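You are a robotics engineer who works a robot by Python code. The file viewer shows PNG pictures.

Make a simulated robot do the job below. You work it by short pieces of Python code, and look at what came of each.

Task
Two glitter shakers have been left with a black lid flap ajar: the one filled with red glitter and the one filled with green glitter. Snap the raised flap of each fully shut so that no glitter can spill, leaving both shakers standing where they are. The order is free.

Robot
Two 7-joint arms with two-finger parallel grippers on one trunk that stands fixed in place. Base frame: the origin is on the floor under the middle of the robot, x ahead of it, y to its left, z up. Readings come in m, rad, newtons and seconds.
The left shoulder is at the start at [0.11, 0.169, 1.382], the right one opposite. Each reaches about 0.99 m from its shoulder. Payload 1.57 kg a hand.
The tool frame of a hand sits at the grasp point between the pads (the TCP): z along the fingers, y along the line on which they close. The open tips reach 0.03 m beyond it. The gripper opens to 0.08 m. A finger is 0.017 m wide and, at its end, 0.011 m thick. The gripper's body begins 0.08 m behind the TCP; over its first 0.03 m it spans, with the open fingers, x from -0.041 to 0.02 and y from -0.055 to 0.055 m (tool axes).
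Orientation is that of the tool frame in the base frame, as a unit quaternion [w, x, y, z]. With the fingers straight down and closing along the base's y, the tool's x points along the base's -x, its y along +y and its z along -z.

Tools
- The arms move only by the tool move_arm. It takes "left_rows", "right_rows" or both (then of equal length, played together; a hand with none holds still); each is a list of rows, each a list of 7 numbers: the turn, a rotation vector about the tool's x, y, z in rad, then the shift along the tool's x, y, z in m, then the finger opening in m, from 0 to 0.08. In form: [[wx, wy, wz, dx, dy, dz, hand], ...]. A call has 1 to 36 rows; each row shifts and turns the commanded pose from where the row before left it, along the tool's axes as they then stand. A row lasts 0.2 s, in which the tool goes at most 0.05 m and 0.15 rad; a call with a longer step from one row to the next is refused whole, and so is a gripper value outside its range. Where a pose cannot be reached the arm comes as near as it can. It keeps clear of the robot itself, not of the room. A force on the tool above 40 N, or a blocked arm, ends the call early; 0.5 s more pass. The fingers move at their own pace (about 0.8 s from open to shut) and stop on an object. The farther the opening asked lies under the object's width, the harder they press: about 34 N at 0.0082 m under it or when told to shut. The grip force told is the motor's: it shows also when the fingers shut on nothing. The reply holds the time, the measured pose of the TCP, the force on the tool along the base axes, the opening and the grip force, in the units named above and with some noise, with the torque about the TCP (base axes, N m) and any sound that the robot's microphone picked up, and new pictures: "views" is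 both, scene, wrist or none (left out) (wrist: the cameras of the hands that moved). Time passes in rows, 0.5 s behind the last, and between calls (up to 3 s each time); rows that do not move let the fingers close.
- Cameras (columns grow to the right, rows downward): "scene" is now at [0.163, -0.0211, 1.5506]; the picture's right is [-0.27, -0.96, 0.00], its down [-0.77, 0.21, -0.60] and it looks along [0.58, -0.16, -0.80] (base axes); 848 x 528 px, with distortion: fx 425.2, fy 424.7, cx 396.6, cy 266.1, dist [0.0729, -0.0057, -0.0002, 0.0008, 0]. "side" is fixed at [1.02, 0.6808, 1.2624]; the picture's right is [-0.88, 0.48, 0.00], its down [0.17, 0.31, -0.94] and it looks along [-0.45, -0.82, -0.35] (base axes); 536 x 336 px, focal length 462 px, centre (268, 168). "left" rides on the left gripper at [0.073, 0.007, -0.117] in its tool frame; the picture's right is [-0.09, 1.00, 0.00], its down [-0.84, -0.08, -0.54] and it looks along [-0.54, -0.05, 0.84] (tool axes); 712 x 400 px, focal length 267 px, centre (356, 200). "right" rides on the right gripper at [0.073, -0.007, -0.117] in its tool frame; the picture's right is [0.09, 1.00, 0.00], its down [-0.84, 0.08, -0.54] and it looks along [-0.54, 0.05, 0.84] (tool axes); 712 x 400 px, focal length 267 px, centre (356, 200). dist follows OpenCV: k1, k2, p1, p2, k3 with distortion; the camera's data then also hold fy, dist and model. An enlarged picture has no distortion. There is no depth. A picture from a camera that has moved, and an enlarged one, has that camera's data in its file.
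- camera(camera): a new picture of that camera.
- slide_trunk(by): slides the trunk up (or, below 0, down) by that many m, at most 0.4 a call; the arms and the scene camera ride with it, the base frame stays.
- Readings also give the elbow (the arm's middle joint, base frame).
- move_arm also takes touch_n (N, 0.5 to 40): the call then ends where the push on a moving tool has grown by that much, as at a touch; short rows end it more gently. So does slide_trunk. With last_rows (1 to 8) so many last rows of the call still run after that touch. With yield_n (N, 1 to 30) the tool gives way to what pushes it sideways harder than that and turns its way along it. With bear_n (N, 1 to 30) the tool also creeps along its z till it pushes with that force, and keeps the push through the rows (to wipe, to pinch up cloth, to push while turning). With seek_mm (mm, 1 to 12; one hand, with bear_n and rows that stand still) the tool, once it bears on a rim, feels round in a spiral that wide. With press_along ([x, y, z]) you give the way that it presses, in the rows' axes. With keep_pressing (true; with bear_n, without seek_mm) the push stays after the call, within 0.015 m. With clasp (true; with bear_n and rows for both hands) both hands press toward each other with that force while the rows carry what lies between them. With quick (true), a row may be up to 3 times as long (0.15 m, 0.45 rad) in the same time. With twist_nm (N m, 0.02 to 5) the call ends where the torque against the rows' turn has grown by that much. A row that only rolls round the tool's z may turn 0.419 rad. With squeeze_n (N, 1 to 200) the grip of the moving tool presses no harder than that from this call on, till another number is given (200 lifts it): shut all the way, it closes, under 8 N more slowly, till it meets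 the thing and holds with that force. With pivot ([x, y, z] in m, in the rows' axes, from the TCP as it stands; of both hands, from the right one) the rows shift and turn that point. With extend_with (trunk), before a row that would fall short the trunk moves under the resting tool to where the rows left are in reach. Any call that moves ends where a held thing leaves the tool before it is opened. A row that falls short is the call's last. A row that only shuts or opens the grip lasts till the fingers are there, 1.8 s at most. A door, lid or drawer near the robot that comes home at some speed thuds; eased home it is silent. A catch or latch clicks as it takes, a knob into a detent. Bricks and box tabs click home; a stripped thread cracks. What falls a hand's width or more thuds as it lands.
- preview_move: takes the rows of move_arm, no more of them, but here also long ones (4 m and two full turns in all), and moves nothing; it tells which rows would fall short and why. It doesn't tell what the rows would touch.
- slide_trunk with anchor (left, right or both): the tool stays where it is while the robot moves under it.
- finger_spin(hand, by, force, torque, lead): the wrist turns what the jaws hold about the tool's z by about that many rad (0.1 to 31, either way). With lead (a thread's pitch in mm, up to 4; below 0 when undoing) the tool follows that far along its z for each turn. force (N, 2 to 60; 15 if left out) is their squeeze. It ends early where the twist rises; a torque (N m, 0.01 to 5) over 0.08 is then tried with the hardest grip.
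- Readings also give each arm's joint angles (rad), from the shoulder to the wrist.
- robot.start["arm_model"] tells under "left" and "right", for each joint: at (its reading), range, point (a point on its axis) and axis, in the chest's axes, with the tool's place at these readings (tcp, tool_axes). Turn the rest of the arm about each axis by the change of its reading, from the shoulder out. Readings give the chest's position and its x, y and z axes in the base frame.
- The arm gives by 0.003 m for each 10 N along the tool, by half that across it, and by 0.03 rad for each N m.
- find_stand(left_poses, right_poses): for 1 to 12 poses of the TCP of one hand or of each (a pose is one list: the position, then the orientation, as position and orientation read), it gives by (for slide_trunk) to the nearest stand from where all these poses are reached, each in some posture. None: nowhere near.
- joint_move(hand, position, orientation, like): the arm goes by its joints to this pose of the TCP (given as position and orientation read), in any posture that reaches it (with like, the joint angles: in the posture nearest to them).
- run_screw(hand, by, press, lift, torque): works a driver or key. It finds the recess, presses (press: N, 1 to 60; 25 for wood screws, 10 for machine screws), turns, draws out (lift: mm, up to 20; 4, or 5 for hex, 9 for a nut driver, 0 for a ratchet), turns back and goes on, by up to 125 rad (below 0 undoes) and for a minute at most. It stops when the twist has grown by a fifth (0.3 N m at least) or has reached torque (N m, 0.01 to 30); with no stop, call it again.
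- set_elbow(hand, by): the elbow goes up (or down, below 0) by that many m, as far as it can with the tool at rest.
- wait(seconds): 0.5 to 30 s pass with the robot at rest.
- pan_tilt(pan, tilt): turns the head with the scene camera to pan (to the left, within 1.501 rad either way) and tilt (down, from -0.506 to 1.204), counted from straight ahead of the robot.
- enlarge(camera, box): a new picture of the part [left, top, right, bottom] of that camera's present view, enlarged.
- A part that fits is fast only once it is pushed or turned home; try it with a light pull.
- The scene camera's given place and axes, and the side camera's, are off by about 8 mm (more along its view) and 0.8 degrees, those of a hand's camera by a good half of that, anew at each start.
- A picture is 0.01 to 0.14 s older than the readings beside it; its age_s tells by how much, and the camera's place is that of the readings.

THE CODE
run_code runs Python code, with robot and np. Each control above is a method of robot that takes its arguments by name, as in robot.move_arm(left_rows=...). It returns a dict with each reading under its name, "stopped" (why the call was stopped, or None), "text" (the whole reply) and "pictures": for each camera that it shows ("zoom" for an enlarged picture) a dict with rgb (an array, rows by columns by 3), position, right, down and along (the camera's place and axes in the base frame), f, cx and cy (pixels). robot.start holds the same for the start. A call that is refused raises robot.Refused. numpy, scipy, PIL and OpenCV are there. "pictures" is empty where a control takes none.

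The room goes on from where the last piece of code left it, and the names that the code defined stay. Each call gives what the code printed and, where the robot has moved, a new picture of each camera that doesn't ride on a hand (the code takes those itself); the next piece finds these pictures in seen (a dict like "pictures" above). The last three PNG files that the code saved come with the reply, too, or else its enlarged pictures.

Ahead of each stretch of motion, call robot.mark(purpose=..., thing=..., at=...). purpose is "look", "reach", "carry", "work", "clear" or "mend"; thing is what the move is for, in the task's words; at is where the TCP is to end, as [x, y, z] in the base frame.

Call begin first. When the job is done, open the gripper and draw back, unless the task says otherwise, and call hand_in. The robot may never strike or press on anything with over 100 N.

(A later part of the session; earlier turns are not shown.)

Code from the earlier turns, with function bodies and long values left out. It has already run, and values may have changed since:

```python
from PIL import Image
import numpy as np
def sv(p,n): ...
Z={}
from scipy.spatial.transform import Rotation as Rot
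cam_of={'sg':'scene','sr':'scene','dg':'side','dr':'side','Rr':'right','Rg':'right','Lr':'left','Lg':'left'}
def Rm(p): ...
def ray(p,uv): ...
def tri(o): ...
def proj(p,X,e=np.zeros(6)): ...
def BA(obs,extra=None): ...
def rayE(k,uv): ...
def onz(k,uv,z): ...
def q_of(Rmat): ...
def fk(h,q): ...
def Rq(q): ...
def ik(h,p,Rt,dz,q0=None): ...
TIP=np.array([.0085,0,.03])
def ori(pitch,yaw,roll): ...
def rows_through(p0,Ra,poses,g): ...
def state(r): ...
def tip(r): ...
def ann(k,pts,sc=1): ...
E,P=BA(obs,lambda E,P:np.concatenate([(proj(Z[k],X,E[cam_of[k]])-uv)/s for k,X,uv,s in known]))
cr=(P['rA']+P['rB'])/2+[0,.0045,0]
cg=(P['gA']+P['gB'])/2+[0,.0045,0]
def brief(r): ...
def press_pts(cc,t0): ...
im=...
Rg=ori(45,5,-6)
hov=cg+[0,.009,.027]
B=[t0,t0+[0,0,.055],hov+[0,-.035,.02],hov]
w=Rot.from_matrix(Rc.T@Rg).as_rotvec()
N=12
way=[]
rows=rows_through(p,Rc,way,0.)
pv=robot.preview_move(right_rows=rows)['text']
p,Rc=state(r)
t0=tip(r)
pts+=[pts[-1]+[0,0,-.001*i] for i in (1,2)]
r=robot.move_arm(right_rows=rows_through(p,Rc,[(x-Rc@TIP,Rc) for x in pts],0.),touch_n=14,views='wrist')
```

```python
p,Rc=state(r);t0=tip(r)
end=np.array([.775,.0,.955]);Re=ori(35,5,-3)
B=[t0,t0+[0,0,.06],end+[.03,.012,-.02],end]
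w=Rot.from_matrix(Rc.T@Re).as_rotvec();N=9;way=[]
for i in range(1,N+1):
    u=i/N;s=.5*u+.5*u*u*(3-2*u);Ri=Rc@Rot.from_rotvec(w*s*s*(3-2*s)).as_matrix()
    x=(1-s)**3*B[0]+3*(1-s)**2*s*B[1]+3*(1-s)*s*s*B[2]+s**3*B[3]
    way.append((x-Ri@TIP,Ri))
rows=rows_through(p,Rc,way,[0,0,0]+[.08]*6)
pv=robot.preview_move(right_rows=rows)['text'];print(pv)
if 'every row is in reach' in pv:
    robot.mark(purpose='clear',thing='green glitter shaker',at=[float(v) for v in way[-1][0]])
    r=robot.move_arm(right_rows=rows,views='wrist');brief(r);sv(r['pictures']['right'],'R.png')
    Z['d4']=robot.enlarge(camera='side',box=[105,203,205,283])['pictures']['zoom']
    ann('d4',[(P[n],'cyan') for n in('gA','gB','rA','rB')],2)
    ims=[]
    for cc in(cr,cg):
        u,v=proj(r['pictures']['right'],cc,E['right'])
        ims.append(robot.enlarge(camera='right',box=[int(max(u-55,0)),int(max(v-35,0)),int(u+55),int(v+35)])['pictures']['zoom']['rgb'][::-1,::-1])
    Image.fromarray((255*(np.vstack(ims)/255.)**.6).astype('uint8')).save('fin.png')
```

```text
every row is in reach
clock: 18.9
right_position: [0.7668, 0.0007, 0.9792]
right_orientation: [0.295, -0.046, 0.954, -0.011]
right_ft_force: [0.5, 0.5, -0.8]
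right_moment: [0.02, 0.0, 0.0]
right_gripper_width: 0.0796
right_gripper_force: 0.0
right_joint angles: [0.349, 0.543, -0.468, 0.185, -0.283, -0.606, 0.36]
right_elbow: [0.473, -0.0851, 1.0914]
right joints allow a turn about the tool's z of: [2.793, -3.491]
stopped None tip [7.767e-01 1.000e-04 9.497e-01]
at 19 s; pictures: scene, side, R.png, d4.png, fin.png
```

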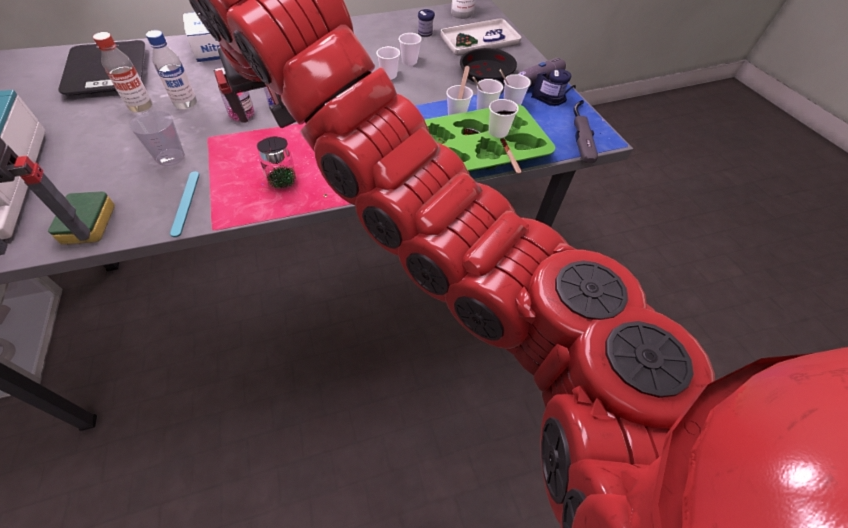

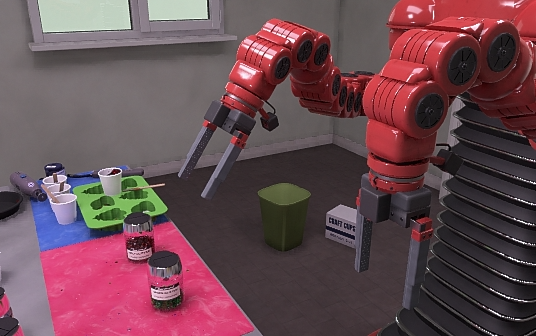

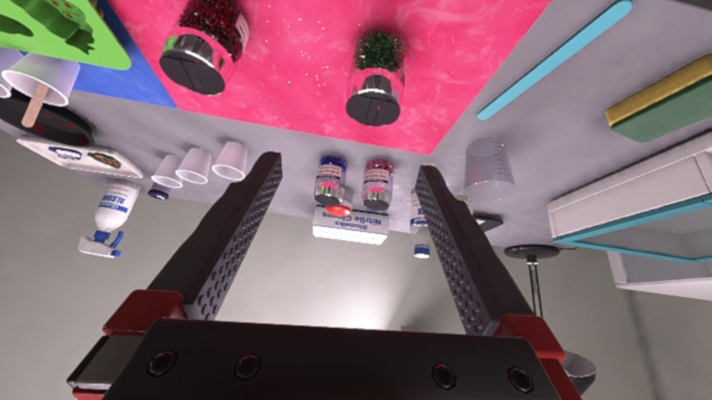

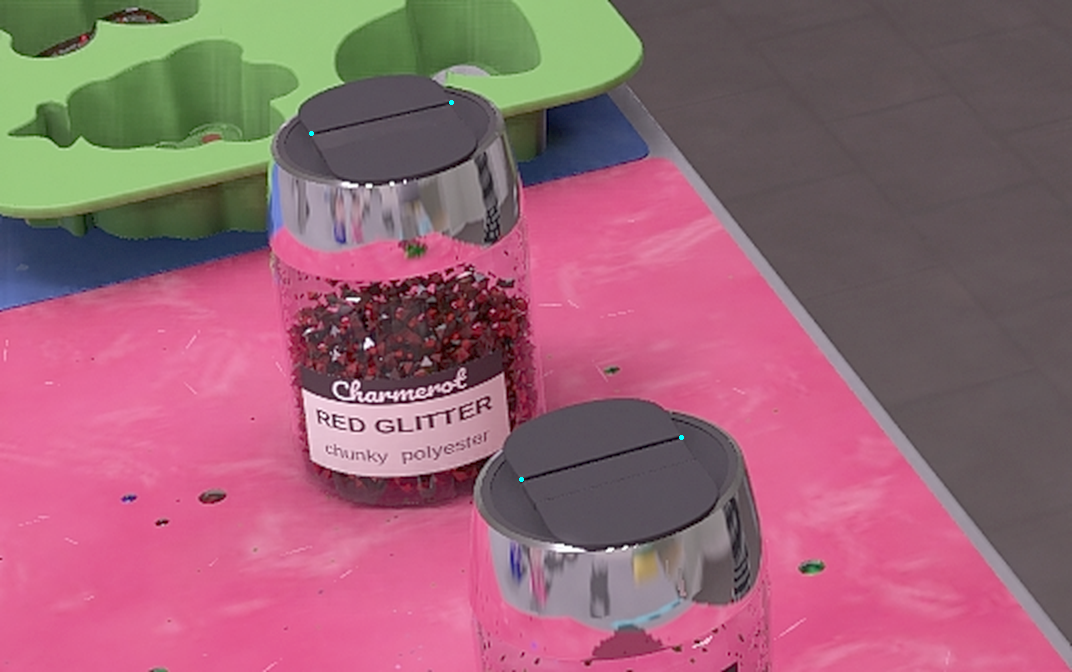

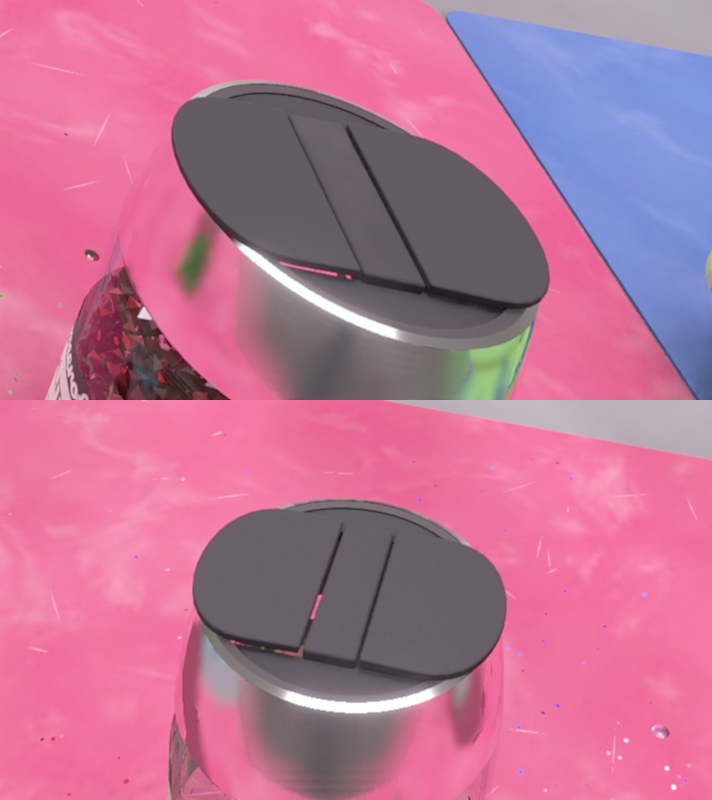

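Request:
hand_in()

```text
Handed in.
```

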